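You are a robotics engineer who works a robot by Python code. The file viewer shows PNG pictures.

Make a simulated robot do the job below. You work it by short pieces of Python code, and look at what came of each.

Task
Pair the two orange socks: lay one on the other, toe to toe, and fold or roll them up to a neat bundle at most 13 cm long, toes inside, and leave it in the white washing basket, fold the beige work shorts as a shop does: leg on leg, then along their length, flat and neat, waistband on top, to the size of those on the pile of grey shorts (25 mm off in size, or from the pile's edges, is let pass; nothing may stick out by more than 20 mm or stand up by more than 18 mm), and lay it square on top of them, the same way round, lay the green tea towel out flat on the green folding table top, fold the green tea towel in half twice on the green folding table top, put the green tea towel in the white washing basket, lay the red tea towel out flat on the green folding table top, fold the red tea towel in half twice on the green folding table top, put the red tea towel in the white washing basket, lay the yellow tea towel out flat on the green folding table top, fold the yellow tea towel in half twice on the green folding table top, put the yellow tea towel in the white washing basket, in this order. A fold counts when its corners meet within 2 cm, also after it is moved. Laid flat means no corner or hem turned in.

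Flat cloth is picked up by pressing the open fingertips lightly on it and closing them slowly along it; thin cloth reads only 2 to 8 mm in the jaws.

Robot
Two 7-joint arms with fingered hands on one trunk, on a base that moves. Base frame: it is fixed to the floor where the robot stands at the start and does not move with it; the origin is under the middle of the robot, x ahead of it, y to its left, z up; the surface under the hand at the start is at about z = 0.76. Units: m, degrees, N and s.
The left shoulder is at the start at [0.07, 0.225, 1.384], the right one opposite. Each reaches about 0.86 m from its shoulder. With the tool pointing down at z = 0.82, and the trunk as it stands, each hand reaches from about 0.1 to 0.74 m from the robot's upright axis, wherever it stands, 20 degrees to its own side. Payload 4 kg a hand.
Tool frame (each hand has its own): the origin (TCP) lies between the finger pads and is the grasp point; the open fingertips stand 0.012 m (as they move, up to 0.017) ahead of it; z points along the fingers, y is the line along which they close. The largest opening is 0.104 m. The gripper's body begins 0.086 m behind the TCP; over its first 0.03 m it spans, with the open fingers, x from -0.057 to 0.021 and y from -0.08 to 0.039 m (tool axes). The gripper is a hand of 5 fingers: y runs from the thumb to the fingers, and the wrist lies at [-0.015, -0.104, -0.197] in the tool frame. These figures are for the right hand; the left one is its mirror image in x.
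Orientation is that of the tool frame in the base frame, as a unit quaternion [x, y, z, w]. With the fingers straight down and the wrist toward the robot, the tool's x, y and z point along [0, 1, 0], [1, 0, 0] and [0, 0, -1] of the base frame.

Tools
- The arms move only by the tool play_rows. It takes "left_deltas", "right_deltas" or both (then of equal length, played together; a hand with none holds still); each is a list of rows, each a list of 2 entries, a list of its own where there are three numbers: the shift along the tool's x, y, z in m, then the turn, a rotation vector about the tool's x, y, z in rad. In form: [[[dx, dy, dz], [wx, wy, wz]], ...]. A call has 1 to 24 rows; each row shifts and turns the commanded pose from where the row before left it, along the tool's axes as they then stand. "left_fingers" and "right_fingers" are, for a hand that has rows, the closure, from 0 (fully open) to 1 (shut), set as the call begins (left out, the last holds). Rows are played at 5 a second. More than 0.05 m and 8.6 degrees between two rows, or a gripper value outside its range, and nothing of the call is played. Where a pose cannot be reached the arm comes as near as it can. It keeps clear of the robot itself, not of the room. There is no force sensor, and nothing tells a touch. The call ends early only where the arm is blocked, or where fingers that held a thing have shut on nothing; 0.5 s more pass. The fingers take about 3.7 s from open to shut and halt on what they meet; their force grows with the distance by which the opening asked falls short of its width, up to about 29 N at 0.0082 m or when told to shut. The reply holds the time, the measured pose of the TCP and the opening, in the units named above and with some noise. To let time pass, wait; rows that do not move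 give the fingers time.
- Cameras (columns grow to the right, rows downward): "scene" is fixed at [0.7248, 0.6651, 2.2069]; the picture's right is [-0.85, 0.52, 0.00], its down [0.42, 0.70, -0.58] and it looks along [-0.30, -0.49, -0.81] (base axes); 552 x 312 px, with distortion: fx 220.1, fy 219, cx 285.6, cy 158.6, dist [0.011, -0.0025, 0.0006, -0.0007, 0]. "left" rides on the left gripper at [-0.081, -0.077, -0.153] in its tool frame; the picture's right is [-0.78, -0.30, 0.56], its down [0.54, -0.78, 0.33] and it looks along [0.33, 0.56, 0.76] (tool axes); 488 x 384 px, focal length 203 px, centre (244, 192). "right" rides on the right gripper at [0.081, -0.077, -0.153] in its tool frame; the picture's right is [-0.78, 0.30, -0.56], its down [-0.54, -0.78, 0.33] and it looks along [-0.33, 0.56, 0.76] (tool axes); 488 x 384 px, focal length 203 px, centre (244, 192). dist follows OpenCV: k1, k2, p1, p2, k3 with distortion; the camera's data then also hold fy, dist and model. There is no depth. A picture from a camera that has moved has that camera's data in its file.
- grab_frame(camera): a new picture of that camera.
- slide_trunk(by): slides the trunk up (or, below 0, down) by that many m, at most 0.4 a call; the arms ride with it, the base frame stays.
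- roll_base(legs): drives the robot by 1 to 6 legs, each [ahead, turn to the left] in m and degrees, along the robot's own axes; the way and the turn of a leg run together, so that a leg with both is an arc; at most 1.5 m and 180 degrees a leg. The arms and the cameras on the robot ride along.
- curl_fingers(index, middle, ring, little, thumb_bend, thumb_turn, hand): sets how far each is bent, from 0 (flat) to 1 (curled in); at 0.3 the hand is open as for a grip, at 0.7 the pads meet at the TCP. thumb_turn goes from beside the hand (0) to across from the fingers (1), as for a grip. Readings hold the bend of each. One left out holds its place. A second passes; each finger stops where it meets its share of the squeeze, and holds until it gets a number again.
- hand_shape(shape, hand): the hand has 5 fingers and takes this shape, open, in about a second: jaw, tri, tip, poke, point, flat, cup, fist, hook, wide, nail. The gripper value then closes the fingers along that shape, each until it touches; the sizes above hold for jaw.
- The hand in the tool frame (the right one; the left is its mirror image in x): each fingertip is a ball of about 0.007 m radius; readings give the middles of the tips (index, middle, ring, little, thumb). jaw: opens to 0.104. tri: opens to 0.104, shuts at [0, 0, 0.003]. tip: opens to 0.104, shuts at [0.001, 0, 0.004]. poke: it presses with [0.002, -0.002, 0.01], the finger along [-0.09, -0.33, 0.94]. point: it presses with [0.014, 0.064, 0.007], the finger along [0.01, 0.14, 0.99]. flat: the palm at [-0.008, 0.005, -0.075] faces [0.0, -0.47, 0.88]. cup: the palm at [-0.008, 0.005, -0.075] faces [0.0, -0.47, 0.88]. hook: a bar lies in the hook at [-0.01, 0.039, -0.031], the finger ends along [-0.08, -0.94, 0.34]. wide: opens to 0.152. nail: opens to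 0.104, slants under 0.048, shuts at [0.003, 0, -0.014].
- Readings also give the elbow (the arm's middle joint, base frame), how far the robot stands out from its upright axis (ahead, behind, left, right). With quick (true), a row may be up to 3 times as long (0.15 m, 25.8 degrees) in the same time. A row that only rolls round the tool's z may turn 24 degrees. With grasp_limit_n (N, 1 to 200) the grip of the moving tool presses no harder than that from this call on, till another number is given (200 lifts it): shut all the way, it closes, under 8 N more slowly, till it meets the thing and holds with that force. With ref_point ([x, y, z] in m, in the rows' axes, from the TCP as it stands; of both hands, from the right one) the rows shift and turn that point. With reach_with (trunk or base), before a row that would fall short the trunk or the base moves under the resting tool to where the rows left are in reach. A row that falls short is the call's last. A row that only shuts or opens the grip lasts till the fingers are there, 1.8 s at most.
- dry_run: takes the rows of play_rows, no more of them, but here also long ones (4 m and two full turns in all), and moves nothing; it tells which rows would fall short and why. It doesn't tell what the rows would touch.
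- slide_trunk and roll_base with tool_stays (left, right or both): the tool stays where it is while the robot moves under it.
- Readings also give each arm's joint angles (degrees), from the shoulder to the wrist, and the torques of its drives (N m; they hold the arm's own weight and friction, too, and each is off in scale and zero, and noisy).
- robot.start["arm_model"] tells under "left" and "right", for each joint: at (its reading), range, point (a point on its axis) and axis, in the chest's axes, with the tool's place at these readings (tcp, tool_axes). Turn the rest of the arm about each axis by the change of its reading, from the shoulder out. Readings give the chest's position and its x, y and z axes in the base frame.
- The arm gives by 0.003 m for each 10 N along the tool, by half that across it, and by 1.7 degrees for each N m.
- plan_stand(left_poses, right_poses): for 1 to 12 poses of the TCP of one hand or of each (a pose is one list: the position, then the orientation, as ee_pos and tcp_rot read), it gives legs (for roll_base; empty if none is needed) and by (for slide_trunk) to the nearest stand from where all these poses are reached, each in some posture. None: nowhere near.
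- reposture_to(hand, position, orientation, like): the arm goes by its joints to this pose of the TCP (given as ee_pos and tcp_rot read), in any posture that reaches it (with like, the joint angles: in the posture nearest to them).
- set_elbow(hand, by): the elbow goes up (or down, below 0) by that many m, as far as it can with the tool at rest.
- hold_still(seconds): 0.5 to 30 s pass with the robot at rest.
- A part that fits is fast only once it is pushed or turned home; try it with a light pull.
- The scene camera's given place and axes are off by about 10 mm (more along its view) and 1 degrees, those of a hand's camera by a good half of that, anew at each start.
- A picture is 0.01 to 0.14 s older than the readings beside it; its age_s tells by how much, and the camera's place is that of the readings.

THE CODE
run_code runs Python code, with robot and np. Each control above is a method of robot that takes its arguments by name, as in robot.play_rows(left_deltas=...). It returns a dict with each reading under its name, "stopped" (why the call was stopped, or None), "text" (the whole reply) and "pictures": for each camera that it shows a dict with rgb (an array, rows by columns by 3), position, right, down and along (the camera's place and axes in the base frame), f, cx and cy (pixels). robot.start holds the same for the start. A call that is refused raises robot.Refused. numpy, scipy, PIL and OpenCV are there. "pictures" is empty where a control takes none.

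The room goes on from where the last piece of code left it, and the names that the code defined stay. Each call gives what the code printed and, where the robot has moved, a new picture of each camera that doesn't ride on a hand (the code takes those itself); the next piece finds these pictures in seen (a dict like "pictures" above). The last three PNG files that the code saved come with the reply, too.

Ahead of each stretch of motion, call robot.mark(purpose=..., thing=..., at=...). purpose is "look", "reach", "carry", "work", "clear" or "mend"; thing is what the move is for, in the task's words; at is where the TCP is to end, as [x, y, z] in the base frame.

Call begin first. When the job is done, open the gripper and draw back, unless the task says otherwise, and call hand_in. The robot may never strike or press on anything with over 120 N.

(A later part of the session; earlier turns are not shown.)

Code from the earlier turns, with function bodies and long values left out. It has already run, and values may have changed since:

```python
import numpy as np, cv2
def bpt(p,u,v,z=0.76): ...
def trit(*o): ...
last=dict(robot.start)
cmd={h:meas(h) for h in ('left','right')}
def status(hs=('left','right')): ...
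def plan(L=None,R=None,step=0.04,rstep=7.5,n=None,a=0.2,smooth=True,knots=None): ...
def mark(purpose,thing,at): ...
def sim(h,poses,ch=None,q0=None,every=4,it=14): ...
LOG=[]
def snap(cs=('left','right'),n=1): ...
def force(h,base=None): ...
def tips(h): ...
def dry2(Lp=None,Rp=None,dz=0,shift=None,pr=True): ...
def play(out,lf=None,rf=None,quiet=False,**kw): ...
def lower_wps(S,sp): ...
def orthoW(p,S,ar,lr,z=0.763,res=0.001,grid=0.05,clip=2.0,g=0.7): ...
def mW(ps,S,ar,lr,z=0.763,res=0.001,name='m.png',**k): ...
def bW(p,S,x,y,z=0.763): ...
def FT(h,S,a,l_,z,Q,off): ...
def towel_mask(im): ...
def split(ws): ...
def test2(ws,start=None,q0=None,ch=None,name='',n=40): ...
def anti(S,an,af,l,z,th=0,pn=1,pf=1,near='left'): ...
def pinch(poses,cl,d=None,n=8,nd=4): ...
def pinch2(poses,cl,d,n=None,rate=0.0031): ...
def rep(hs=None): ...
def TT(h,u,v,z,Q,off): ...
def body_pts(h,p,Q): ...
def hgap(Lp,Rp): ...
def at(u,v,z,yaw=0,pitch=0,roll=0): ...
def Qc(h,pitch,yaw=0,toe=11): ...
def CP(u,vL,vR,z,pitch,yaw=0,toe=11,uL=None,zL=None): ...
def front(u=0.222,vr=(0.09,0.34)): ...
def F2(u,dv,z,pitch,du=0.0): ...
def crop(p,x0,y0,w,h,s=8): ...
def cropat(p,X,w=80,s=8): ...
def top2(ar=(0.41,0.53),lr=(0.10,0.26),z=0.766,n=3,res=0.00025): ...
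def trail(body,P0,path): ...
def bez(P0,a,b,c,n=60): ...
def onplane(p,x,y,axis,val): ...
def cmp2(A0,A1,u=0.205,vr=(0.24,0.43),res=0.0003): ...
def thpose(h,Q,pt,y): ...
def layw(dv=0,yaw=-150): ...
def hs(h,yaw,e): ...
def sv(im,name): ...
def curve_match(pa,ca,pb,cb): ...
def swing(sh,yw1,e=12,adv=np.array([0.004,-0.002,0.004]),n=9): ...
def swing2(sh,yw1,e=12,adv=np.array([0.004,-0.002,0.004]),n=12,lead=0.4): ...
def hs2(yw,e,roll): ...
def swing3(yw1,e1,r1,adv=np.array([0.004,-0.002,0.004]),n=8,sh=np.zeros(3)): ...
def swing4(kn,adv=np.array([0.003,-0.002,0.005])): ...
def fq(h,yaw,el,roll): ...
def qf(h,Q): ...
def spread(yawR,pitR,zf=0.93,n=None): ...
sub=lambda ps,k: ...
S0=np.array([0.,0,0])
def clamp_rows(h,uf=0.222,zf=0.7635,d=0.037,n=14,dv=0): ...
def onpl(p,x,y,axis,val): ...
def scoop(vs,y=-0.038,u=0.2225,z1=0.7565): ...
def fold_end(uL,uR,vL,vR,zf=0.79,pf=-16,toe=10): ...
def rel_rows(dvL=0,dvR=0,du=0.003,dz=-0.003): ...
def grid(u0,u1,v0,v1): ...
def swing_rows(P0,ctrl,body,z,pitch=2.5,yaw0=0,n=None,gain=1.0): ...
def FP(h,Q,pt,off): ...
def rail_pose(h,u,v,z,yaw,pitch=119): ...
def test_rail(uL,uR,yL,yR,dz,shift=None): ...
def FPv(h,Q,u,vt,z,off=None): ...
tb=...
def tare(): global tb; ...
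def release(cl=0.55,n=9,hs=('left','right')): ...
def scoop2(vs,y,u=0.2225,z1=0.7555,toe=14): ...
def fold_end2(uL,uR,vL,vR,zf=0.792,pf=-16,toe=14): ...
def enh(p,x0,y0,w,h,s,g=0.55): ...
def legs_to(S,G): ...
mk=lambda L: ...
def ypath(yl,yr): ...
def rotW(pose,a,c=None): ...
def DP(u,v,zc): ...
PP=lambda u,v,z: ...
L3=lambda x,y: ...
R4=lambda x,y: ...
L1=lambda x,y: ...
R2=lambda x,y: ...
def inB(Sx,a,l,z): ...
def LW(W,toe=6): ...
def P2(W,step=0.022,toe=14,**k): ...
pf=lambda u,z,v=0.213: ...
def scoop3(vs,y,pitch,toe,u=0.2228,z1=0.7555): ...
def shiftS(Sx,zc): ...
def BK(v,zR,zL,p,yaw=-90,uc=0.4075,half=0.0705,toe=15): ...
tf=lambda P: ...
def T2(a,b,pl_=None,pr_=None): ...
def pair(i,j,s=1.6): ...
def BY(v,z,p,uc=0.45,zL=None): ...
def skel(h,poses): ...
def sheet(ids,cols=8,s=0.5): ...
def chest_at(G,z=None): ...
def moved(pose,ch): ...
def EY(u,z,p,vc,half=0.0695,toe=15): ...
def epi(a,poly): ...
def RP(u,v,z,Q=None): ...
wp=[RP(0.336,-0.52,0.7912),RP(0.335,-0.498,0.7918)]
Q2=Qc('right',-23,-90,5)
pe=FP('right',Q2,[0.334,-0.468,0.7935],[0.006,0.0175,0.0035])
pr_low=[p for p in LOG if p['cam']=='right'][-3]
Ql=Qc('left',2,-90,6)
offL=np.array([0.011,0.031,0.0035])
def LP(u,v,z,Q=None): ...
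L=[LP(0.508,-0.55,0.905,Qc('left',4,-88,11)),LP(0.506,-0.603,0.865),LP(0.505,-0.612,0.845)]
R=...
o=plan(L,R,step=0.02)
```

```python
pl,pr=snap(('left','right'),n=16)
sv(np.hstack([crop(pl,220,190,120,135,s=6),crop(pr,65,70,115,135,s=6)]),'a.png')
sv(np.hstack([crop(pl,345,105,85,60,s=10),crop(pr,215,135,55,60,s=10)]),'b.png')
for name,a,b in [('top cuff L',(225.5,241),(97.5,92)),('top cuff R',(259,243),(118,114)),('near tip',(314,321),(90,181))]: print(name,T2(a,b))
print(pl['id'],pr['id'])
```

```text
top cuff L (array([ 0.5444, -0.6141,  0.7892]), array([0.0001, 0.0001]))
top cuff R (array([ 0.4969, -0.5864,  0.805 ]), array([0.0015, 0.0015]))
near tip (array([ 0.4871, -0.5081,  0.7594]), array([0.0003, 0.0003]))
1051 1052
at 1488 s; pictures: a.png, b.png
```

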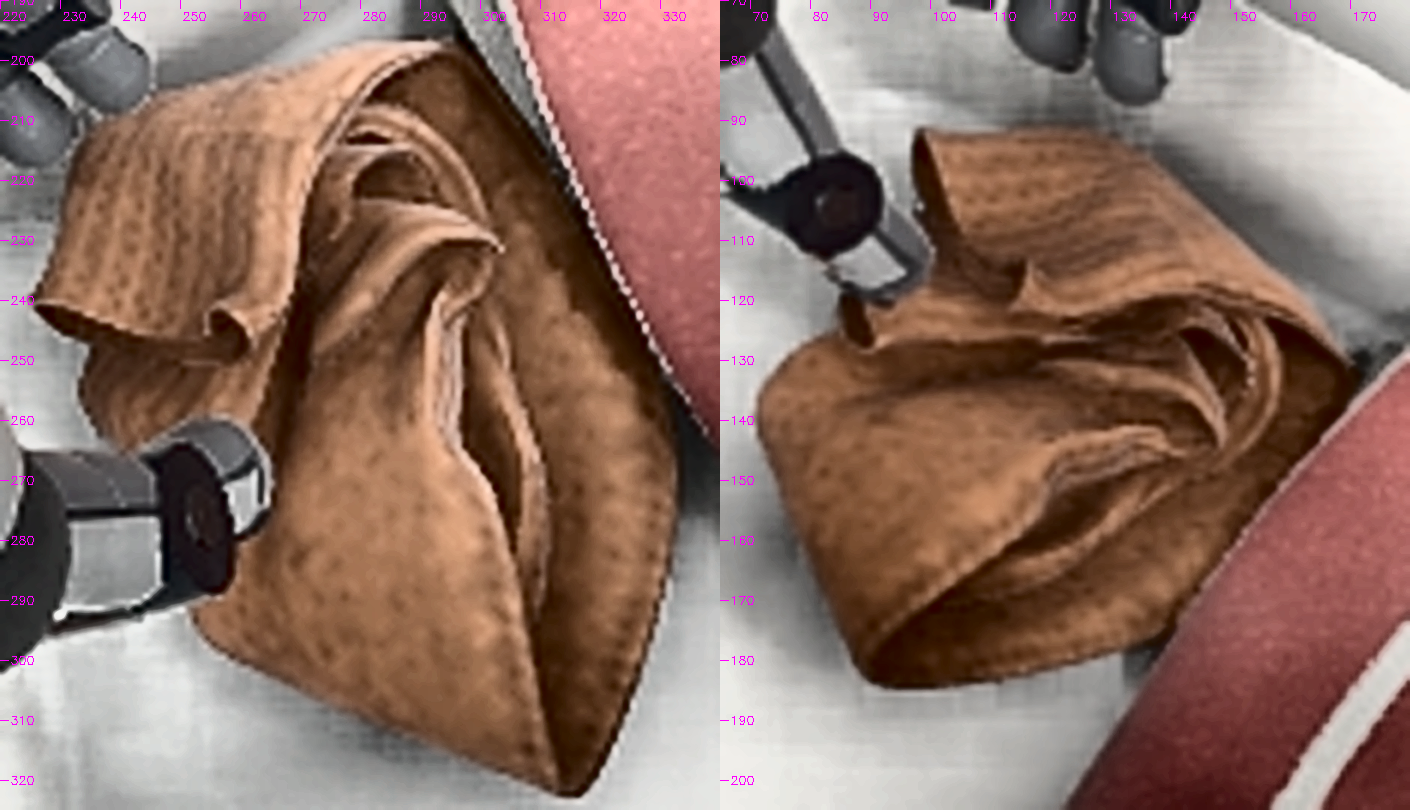

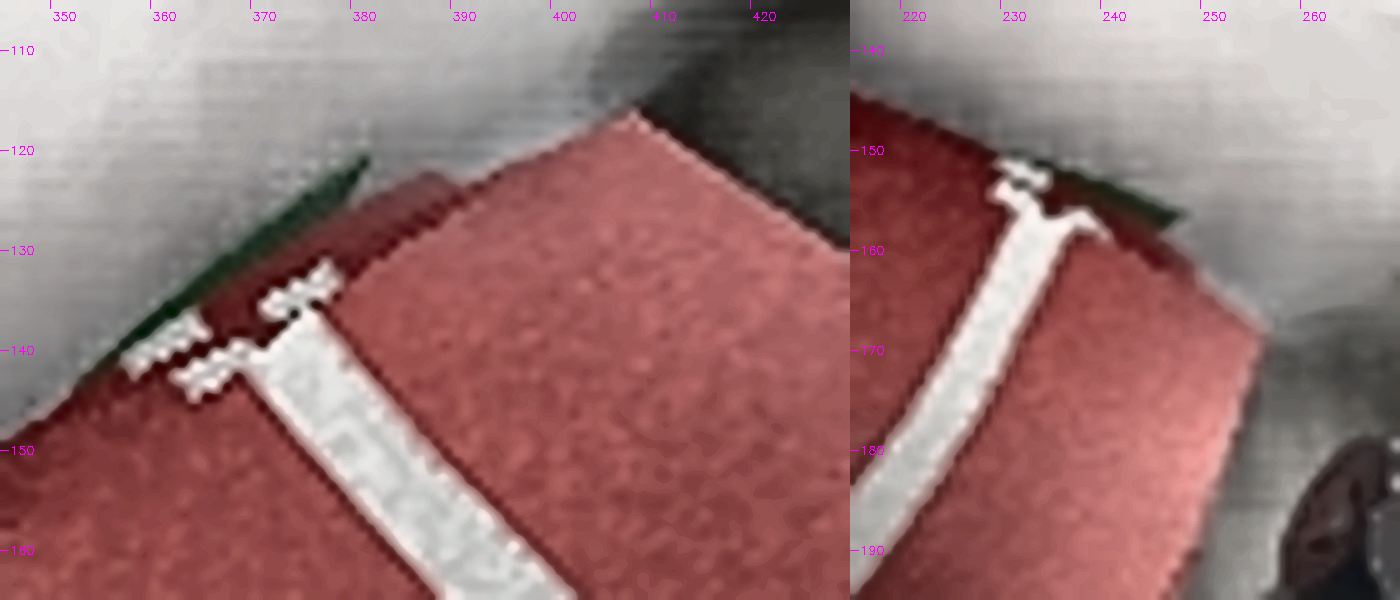

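```python
print('L1',bpt(pl,408,116,0.777).round(4),'L4',bpt(pl,388.5,122,0.772).round(4),'g4',bpt(pl,382,120.5,0.766).round(4))
Ql=Qc('left',-5,-90,6)
L=[LP(0.506,-0.613,0.822,Qc('left',-2,-90,6)),LP(0.506,-0.609,0.807),LP(0.503,-0.59,0.8045),LP(0.499,-0.568,0.803)]
o=plan(L,None,step=0.008)
print(len(o['left']))
if dry2(o['left'],None):
    mark('mend','orange socks',L[-1][0])
    tare(); play(o); print(force('left',tb['left']).round(1))
    print(tips('left').round(4))
    pl,pr=snap(('left','right'),n=8)
    sv(pair(pr['id'],pl['id'],2),'a.png')
    sv(crop(pr,50,70,135,135,s=7),'b.png')
```

```text
L1 [ 0.3007 -0.6474  0.777 ] L4 [ 0.3147 -0.6567  0.772 ] g4 [ 0.3148 -0.6672  0.766 ]
16
   every row is in reach
left T [ 0.4883 -0.5376  0.8104] ypr [-89.8  -4.9  -5.8] err mm [-0.1 -0.1  0.1] gap 0.048 elbow [ 0.465 -0.145  1.004] q [40.6, 13.0, -29.8, 62.8, 38.6, -64.1, -8.6]
 t 1491.2 base [0.0622, -0.0391, -76.1] chest [ 0.071  -0.0233  1.2381] stopped None
[ 0.1  0.2 -0.7]
[[ 0.4825 -0.5677  0.8048]
 [ 0.4992 -0.5691  0.8029]
 [ 0.5157 -0.5681  0.8055]
 [ 0.5321 -0.5709  0.815 ]
 [ 0.4885 -0.5055  0.8109]]
at 1491 s; pictures: scene, a.png, b.png
```

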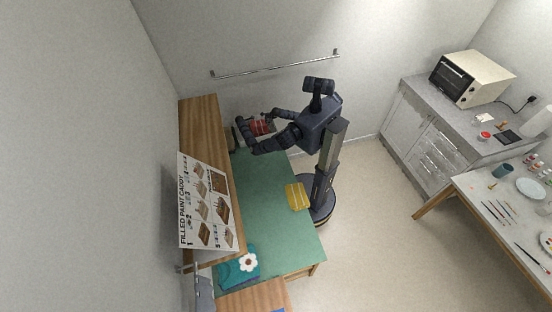

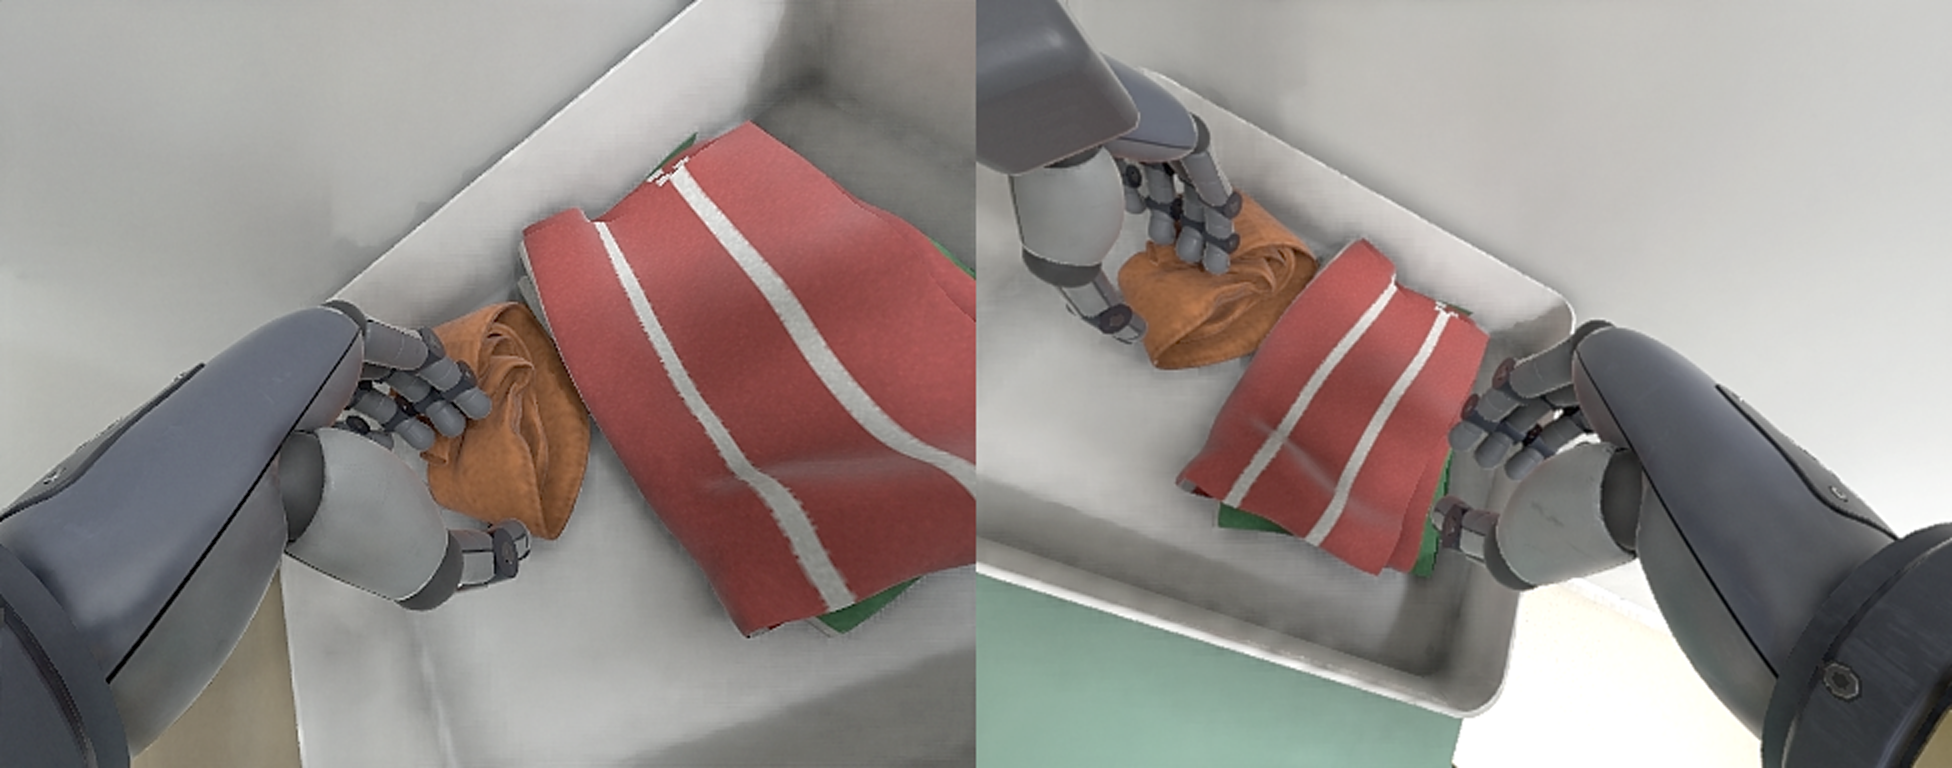

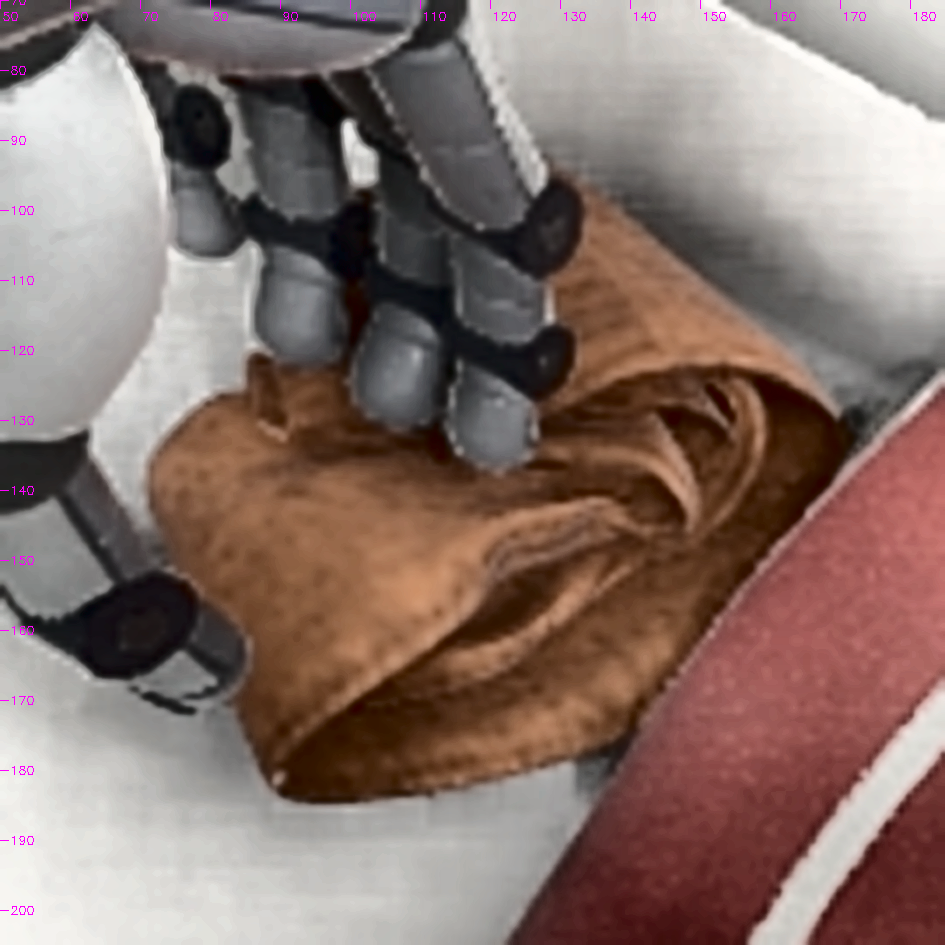

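```python
L=[LP(0.500,-0.570,0.826),LP(0.506,-0.600,0.836),LP(0.508,-0.608,0.825)]
o=plan(L,None,step=0.014)
if dry2(o['left'],None):
    mark('mend','orange socks',L[-1][0])
    play(o)
    pl,pr=snap(('left','right'),n=12)
    sv(np.hstack([crop(pl,205,170,130,150,s=6),crop(pr,55,55,125,150,s=6)]),'a.png')
    print(tips('left').round(4))
```

```text
every row is in reach
left T [ 0.4974 -0.5782  0.8329] ypr [-89.9  -4.9  -5.9] err mm [ 0.  -0.7  0.6] gap 0.048 elbow [ 0.459 -0.189  1.037] q [49.3, 8.4, -29.7, 50.0, 39.6, -62.7, -12.3]
 t 1493.1 base [0.0622, -0.0391, -76.1] chest [ 0.0711 -0.0235  1.2381] stopped None
[[ 0.4916 -0.6083  0.8273]
 [ 0.5083 -0.6097  0.8254]
 [ 0.5247 -0.6088  0.8279]
 [ 0.5412 -0.6116  0.8374]
 [ 0.4976 -0.5461  0.8334]]
at 1493 s; pictures: scene, a.png
```

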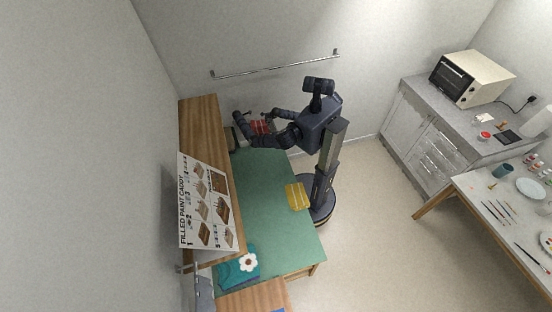

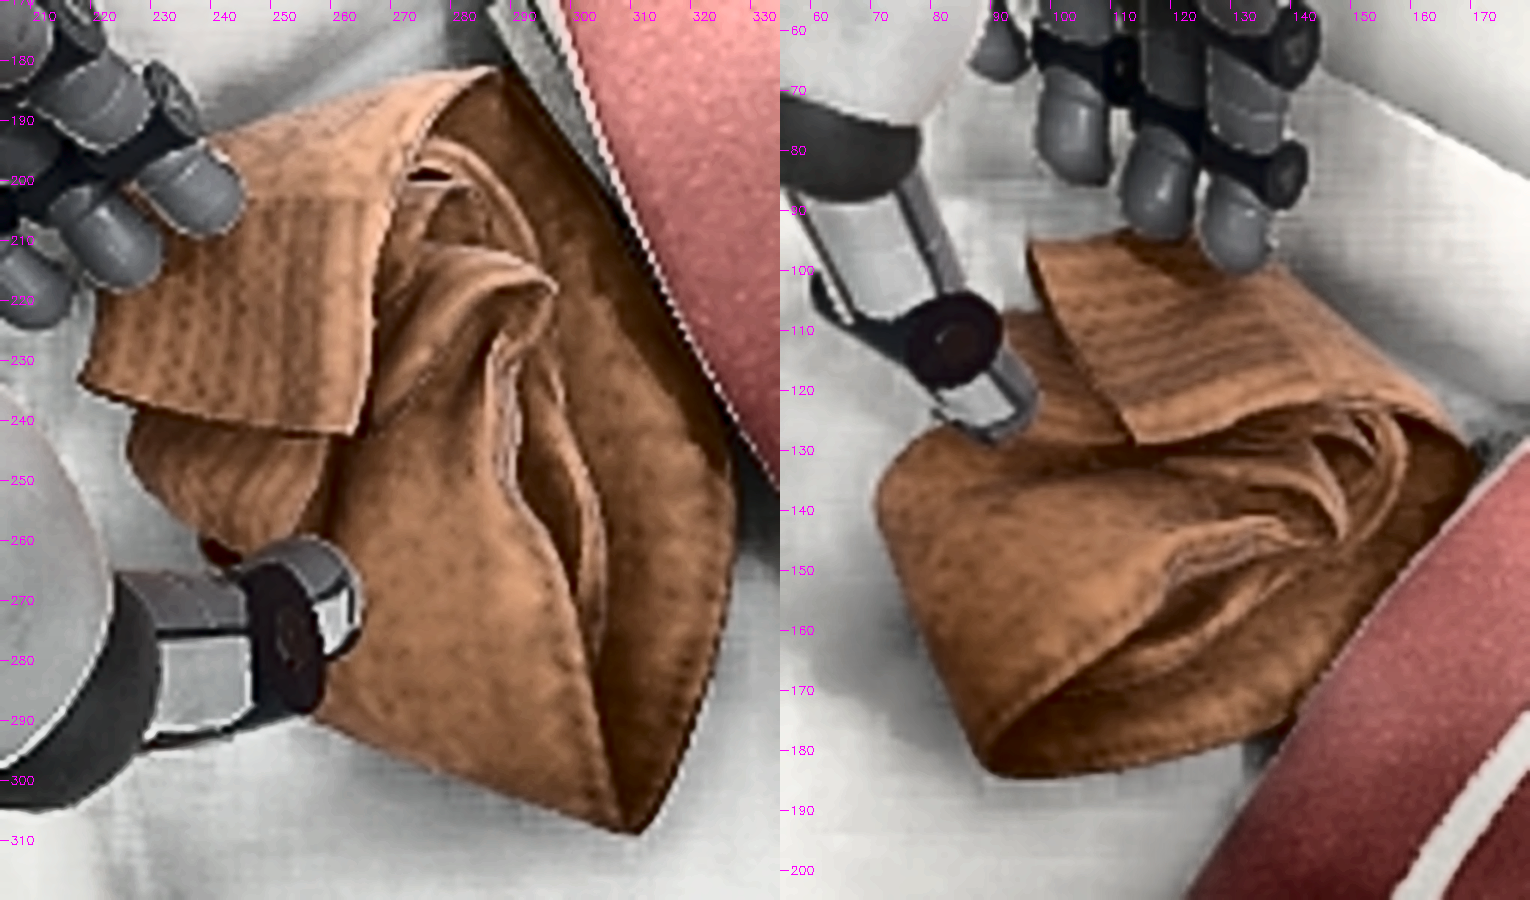

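```python
L=[LP(0.506,-0.608,0.806),LP(0.505,-0.607,0.7915)]
o=plan(L,None,step=0.009)
if dry2(o['left'],None):
    mark('mend','orange socks',L[-1][0])
    tare(); play(o); print(force('left',tb['left']).round(1))
    pl,pr=snap(('left','right'),n=8)
    sv(np.hstack([crop(pl,195,140,135,160,s=6),crop(pr,55,55,125,160,s=6)]),'a.png')
    print(tips('left').round(4), np.array(last['left_fingertips']).round(4))
```

```text
every row is in reach
left T [ 0.4944 -0.5769  0.7992] ypr [-89.9  -4.9  -5.9] err mm [-0.  -0.3  0.4] gap 0.048 elbow [ 0.451 -0.19   1.032] q [48.3, 7.0, -29.7, 44.8, 39.8, -57.8, -15.0]
 t 1494.4 base [0.0622, -0.0391, -76.1] chest [ 0.071  -0.0233  1.2382] stopped None
[-0.6 -0.2 -1.1]
[[ 0.4885 -0.6069  0.7936]
 [ 0.5052 -0.6083  0.7917]
 [ 0.5217 -0.6074  0.7942]
 [ 0.5382 -0.6102  0.8037]
 [ 0.4946 -0.5447  0.7997]] [[-0.0056  0.0304  0.0036]
 [ 0.0112  0.032   0.0036]
 [ 0.0273  0.0309 -0.0005]
 [ 0.0427  0.0329 -0.0118]
 [ 0.0005 -0.0321  0.0022]]
at 1495 s; pictures: scene, a.png
```

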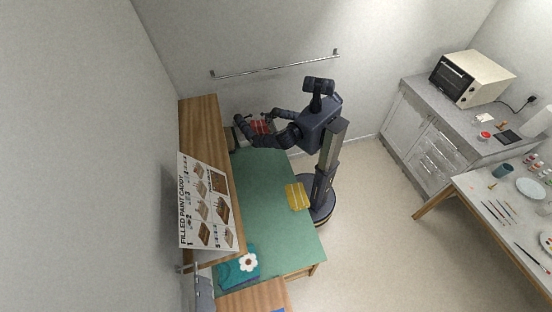

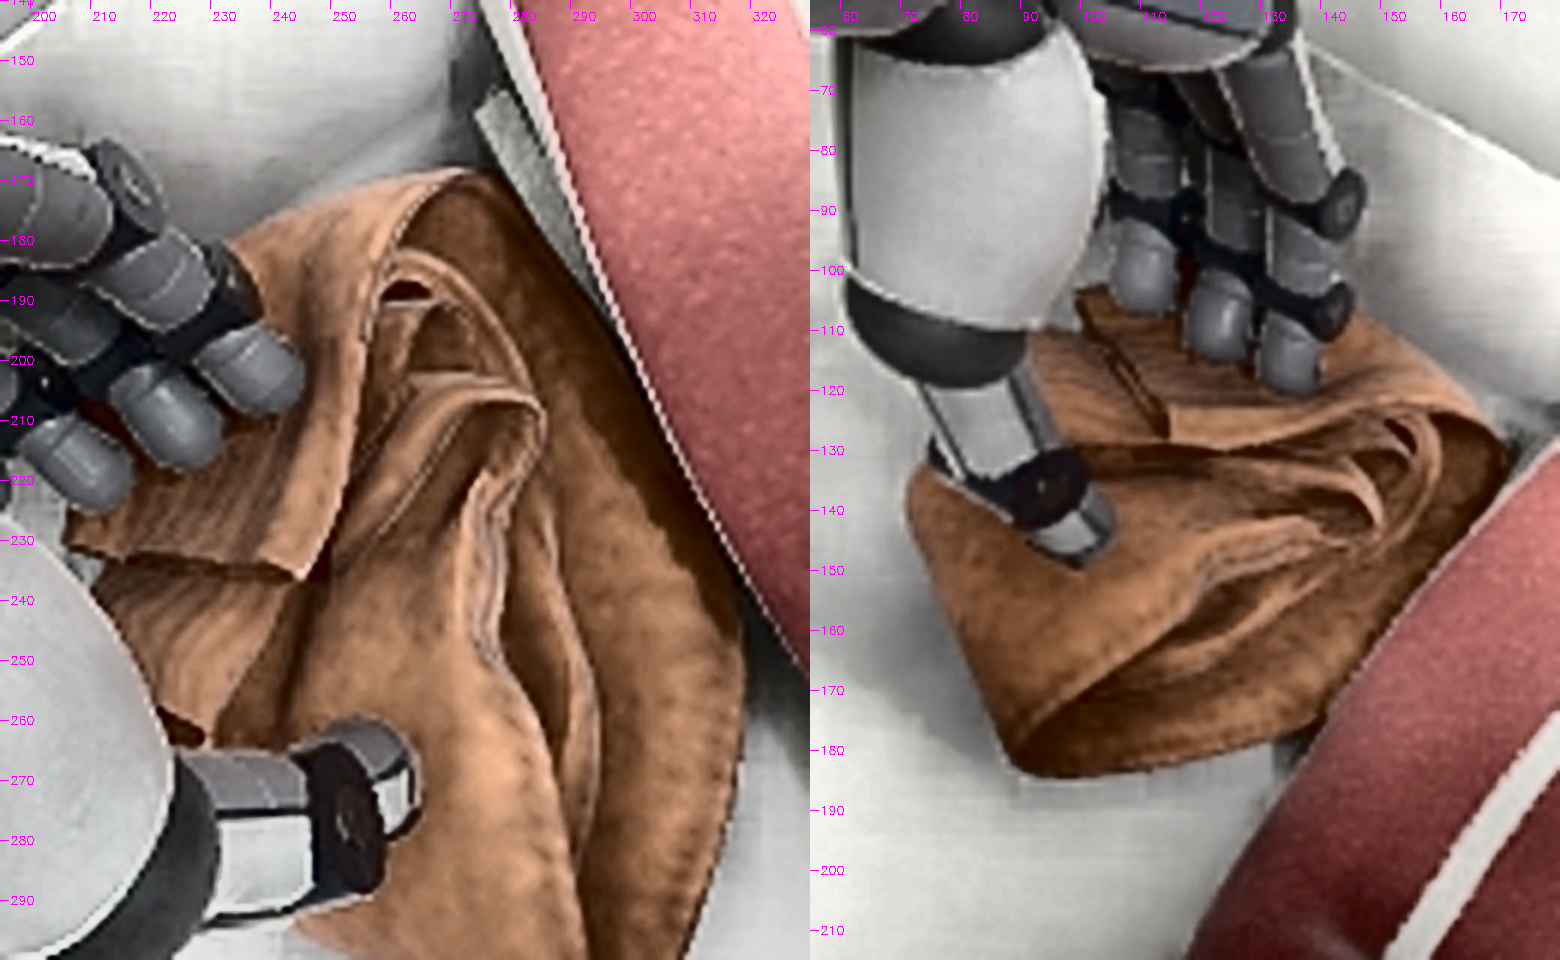

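```python
Ql=Qc('left',-9,-90,5)
L=[LP(0.5045,-0.606,0.7875),LP(0.499,-0.594,0.7875),LP(0.494,-0.582,0.788)]
o=plan(L,None,step=0.005)
if dry2(o['left'],None):
    mark('mend','orange socks',L[-1][0])
    play(o); print(force('left',tb['left']).round(1))
    pl,pr=snap(('left','right'),n=8)
    sv(np.hstack([crop(pl,195,120,135,160,s=6),crop(pr,55,55,125,160,s=6)]),'a.png')
    print(tips('left').round(4))
```

```text
every row is in reach
left T [ 0.4832 -0.552   0.7978] ypr [-89.7  -9.   -4.9] err mm [-0.1  0.   0.6] gap 0.0476 elbow [ 0.453 -0.174  1.02 ] q [45.2, 8.7, -31.4, 52.8, 36.7, -64.1, -9.5]
 t 1498.6 base [0.0622, -0.0391, -76.1] chest [ 0.071  -0.0232  1.2382] stopped None
[ 0.3  0.2 -2.1]
[[ 0.4769 -0.5809  0.7898]
 [ 0.4942 -0.5829  0.7883]
 [ 0.5106 -0.5821  0.7911]
 [ 0.527  -0.5856  0.8006]
 [ 0.4834 -0.52    0.8006]]
at 1499 s; pictures: scene, a.png
```

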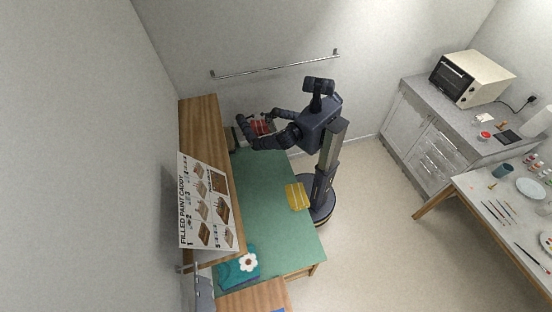

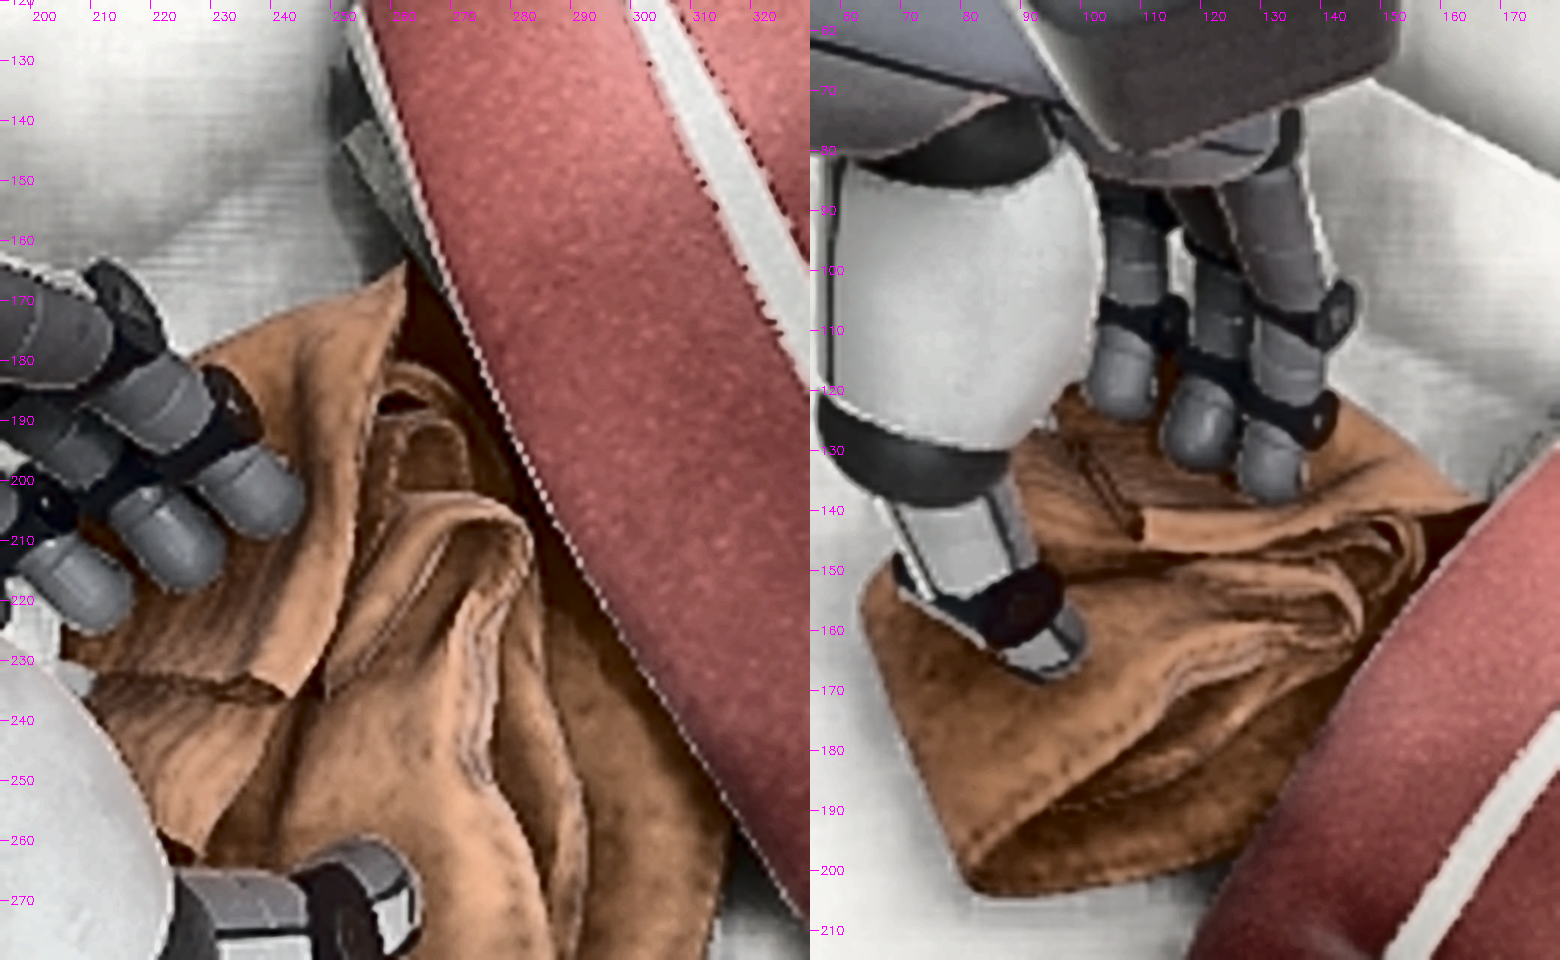

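```python
Ql=Qc('left',-4,-112,5)
L=[(cmd['left'][0]+[0,0,0.018],cmd['left'][1]),LP(0.497,-0.583,0.835)]
o=plan(L,None,step=0.012,rstep=5)
sim('left',o['left'],every=10)
if dry2(o['left'],None):
    mark('mend','orange socks',L[-1][0])
    play(o)
    pl,pr=snap(('left','right'),n=12)
    sv(pair(pr['id'],pl['id'],2),'a.png')
    mW([pl,pr],S0,(0.41,0.57),(-0.64,-0.46),z=0.79,res=0.00025)
    print(tips('left').round(4))
```

```text
0 [ 0.48 -0.55  0.8 ] [-90.  -9.  -5.] err 0.000 [ 46.   9. -33.  53.  38. -64.  -9.] elb [ 0.46 -0.17  1.02] wr [ 0.52 -0.48  1.01]
10 [ 0.5  -0.55  0.84] [-111.   -4.   -5.] err 0.000 [ 53.  15. -41.  50.  62. -65. -34.] elb [ 0.49 -0.18  1.06] wr [ 0.56 -0.48  1.04]
11 [ 0.5  -0.55  0.84] [-112.   -4.   -5.] err 0.000 [ 53.  16. -41.  50.  63. -65. -35.] elb [ 0.5  -0.18  1.06] wr [ 0.56 -0.48  1.04]
   every row is in reach
left T [ 0.4985 -0.5506  0.8419] ypr [-111.8   -4.1   -5.1] err mm [-0.   0.   0.3] gap 0.0472 elbow [ 0.475 -0.18   1.042] q [49.9, 11.5, -28.9, 50.3, 52.6, -70.0, -37.9]
 t 1501.5 base [0.0622, -0.0391, -76.1] chest [ 0.0711 -0.0234  1.2381] stopped None
[[ 0.4816 -0.5755  0.8364]
 [ 0.4969 -0.584   0.835 ]
 [ 0.5124 -0.5892  0.8378]
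 [ 0.5266 -0.5978  0.8475]
 [ 0.5108 -0.5209  0.842 ]]
at 1501 s; pictures: scene, a.png, m.png
```

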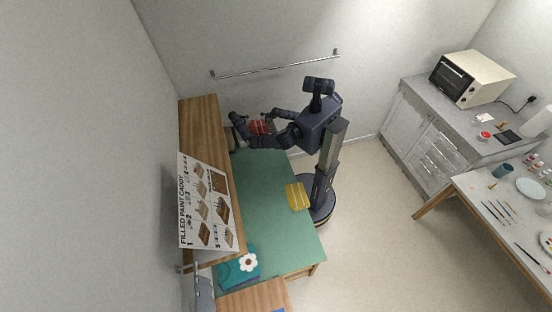

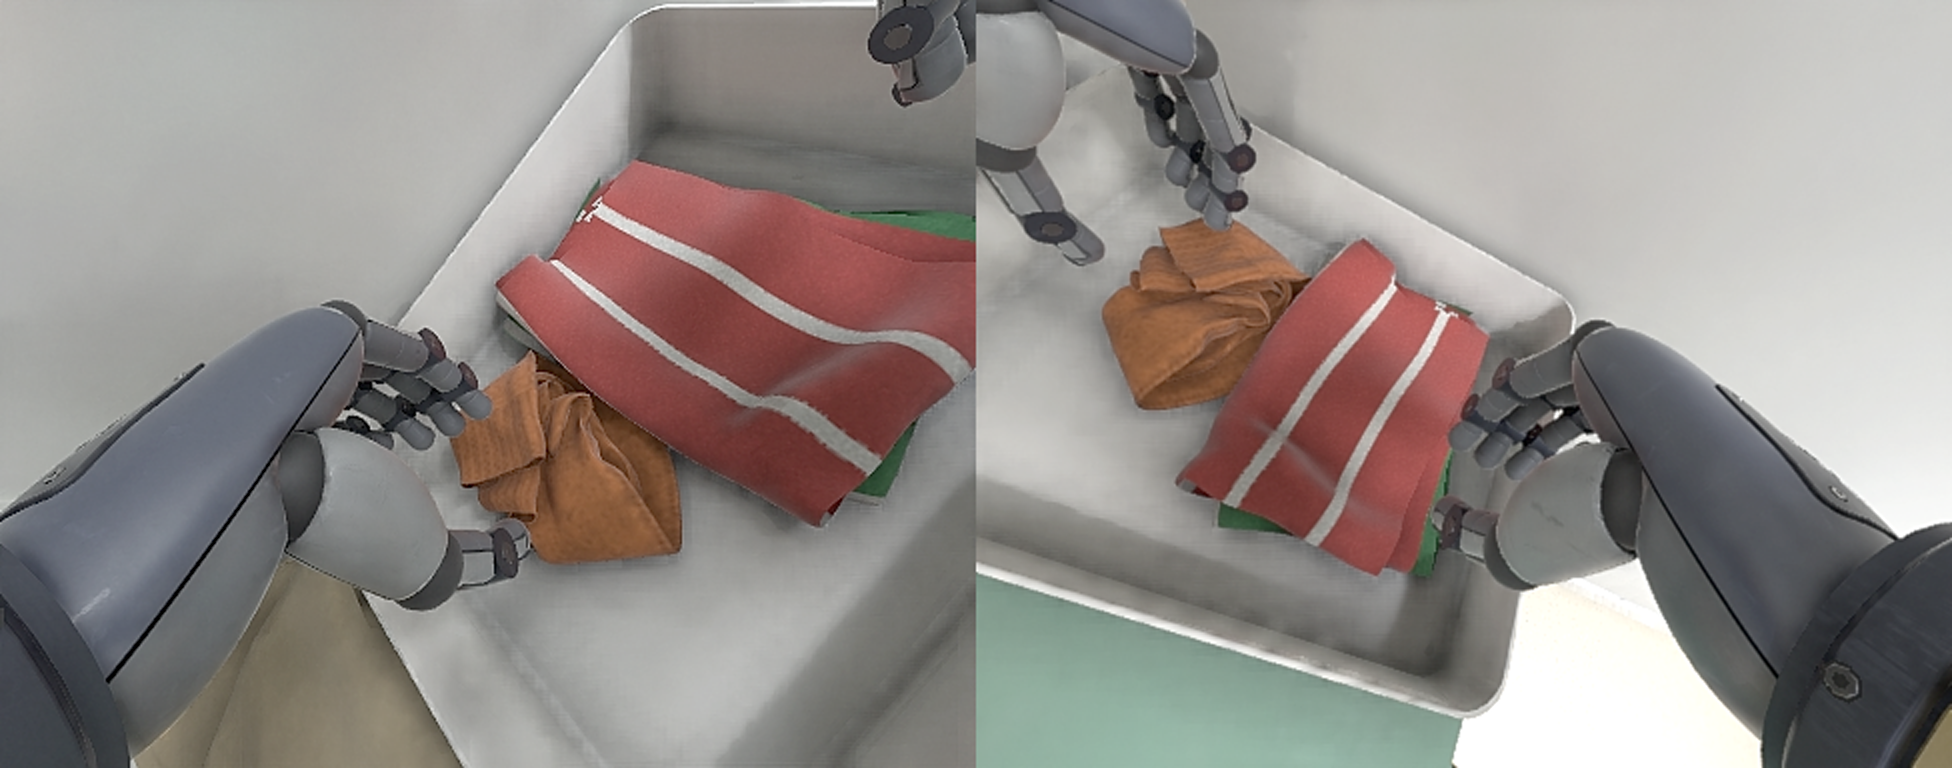

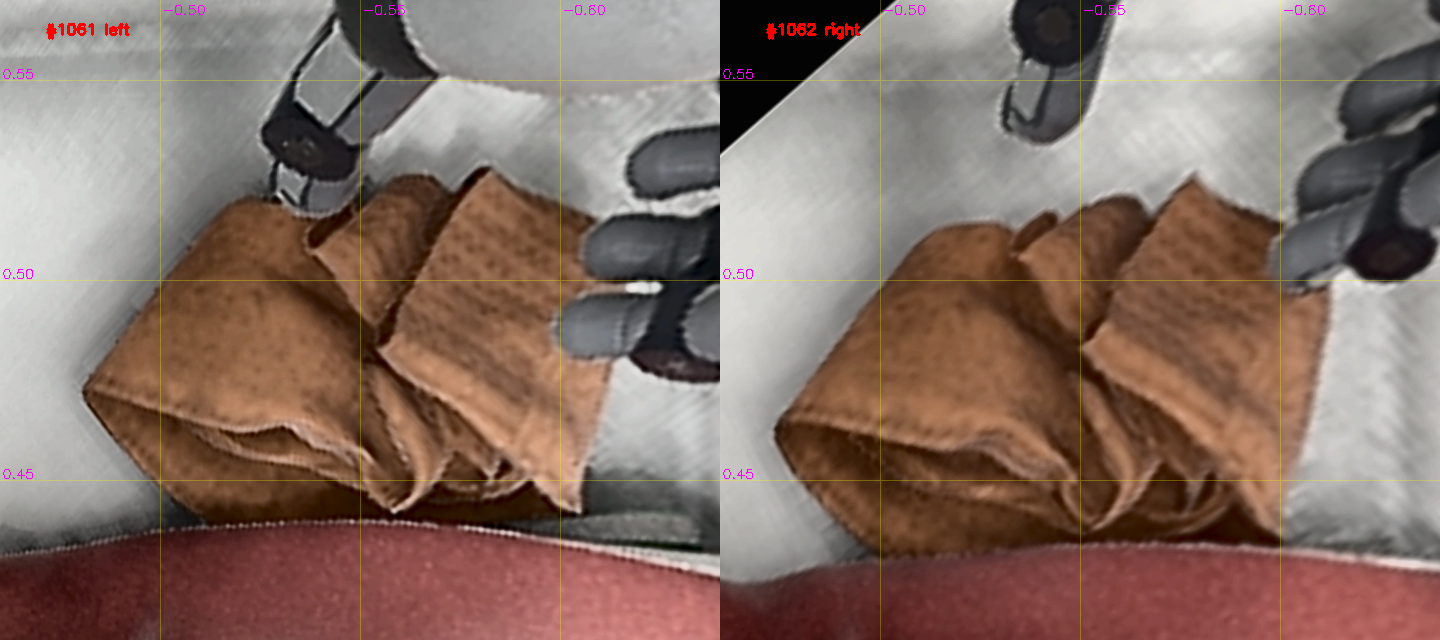

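```python
Ql=Qc('left',2,-112,5)
pd=FP('left',Ql,[0.490,-0.587,0.7905],[0.002,0.031,0.0036])
print(pd[0],(pd[0]+np.array(last['left_fingertips'])@Ql.T).round(4))
o=plan([(pd[0]+[0,0,0.02],Ql),pd],None,step=0.012)
if dry2(o['left'],None):
    mark('mend','orange socks',pd[0])
    tare(); play(o,quiet=True); print(force('left',tb['left']).round(1))
    pinch2({'left':pd},{'left':1.0},{'left':0.016},n=11,rate=0.0022)
    status(['left']); print(force('left',tb['left']).round(1)); print(tips('left').round(4))
    pl,pr=snap(('left','right'),n=8)
    sv(np.hstack([crop(pl,195,140,150,170,s=6),crop(pr,50,60,135,170,s=6)]),'a.png')
```

```text
[ 0.5001 -0.5575  0.7932] [[ 0.4829 -0.5827  0.7909]
 [ 0.4981 -0.5914  0.7897]
 [ 0.5138 -0.5964  0.7924]
 [ 0.5283 -0.6041  0.8024]
 [ 0.5124 -0.528   0.7898]]
   every row is in reach
[-0.4  2.7  0.5]
left T [ 0.4945 -0.5726  0.794 ] ypr [-111.8    2.1   -5. ] err mm [ 0.3 -0.3  0.3] gap 0.0 elbow [ 0.456 -0.197  1.043] q [50.4, 7.1, -25.6, 35.8, 57.2, -58.6, -51.3]
 t 1505.5 base [0.0622, -0.0391, -76.1] chest [ 0.071  -0.0233  1.2381] stopped None
[-0.9  0.4 -0.3]
[[ 0.4874 -0.5722  0.7904]
 [ 0.5032 -0.5789  0.7876]
 [ 0.5194 -0.5828  0.7915]
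 [ 0.5353 -0.5912  0.8024]
 [ 0.4981 -0.5622  0.7891]]
at 1506 s; pictures: scene, a.png
```

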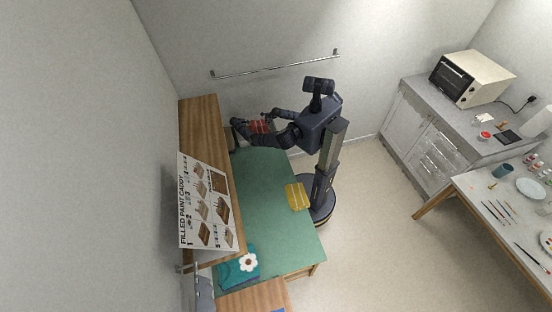

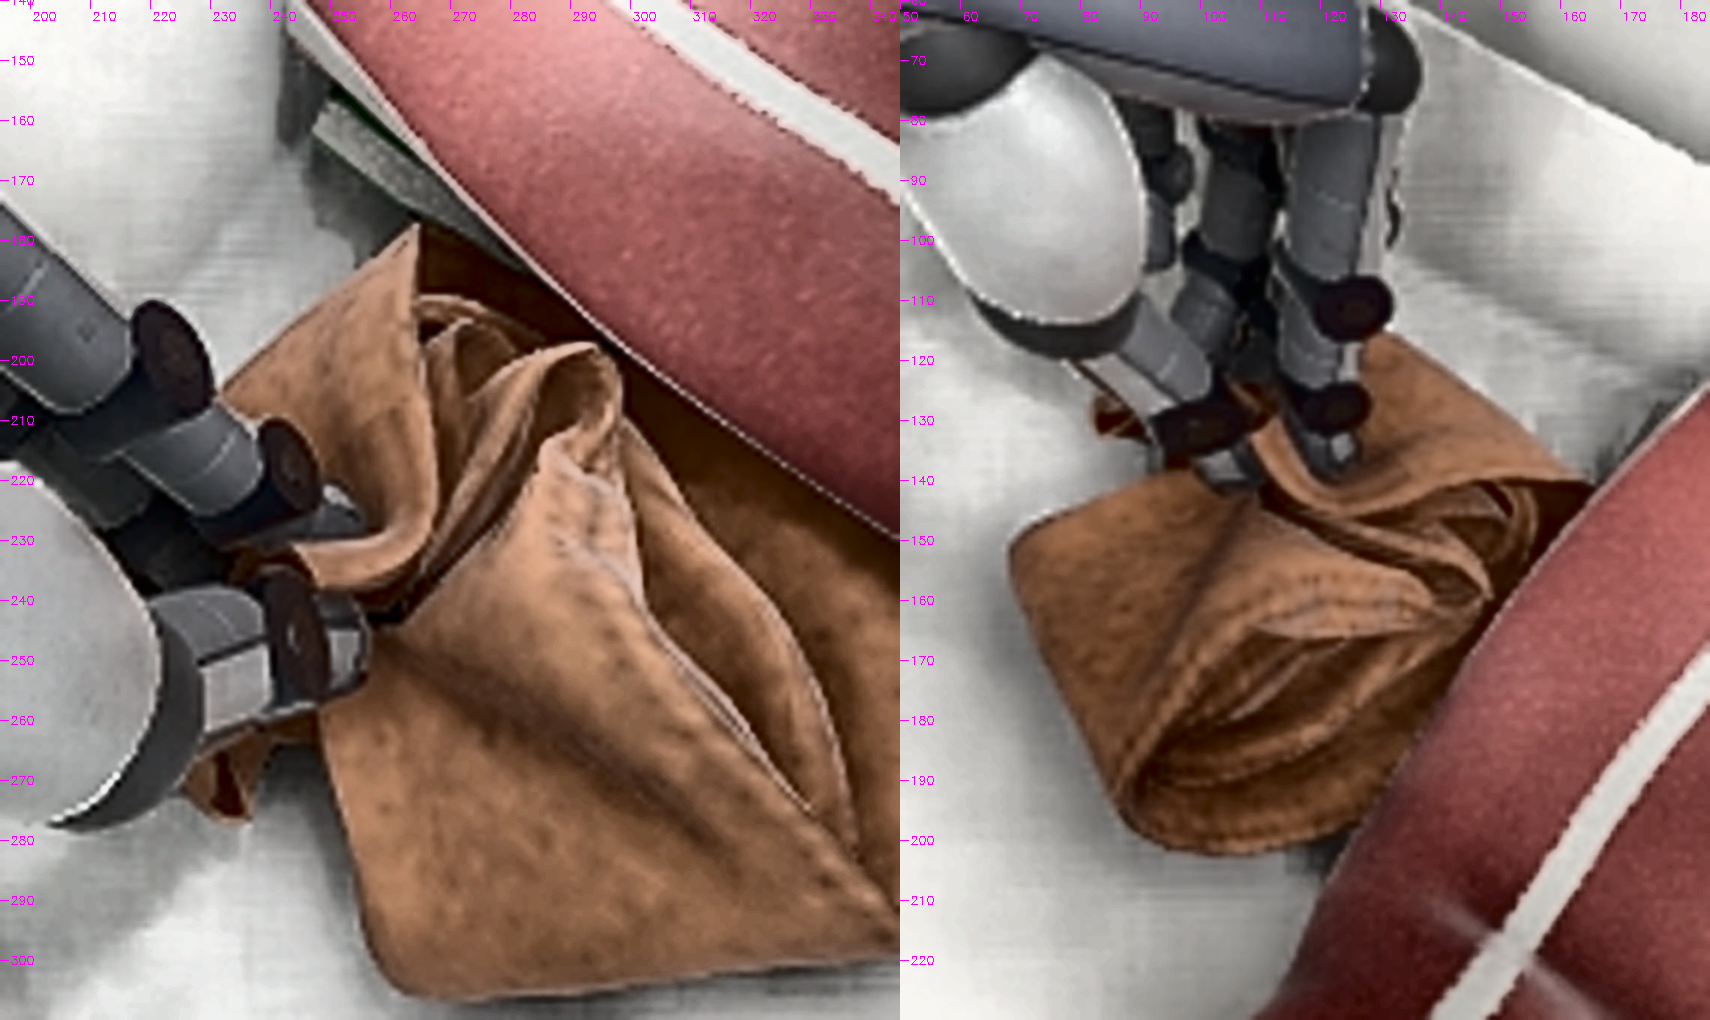

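```python
p0=cmd['left'][0].copy()
L=[(p0+[0.001,0.002,0.012],Ql),(p0+[-0.002,0.012,0.024],Qc('left',0,-107,5))]
o=plan(L,None,step=0.006)
if dry2(o['left'],None):
    mark('mend','orange socks',L[-1][0])
    play(o)
    pl,pr=snap(('left','right'),n=8)
    sv(np.hstack([crop(pl,195,150,150,170,s=6),crop(pr,50,60,135,170,s=6)]),'a.png')
```

```text
every row is in reach
left T [ 0.4923 -0.56    0.8179] ypr [-106.9   -0.    -5. ] err mm [0.2 0.4 0.2] gap 0.0 elbow [ 0.465 -0.172  1.025] q [46.1, 10.6, -27.1, 50.8, 51.3, -62.6, -36.0]
 t 1510.4 base [0.0622, -0.0391, -76.1] chest [ 0.071  -0.0233  1.2381] stopped None
at 1511 s; pictures: scene, a.png
```

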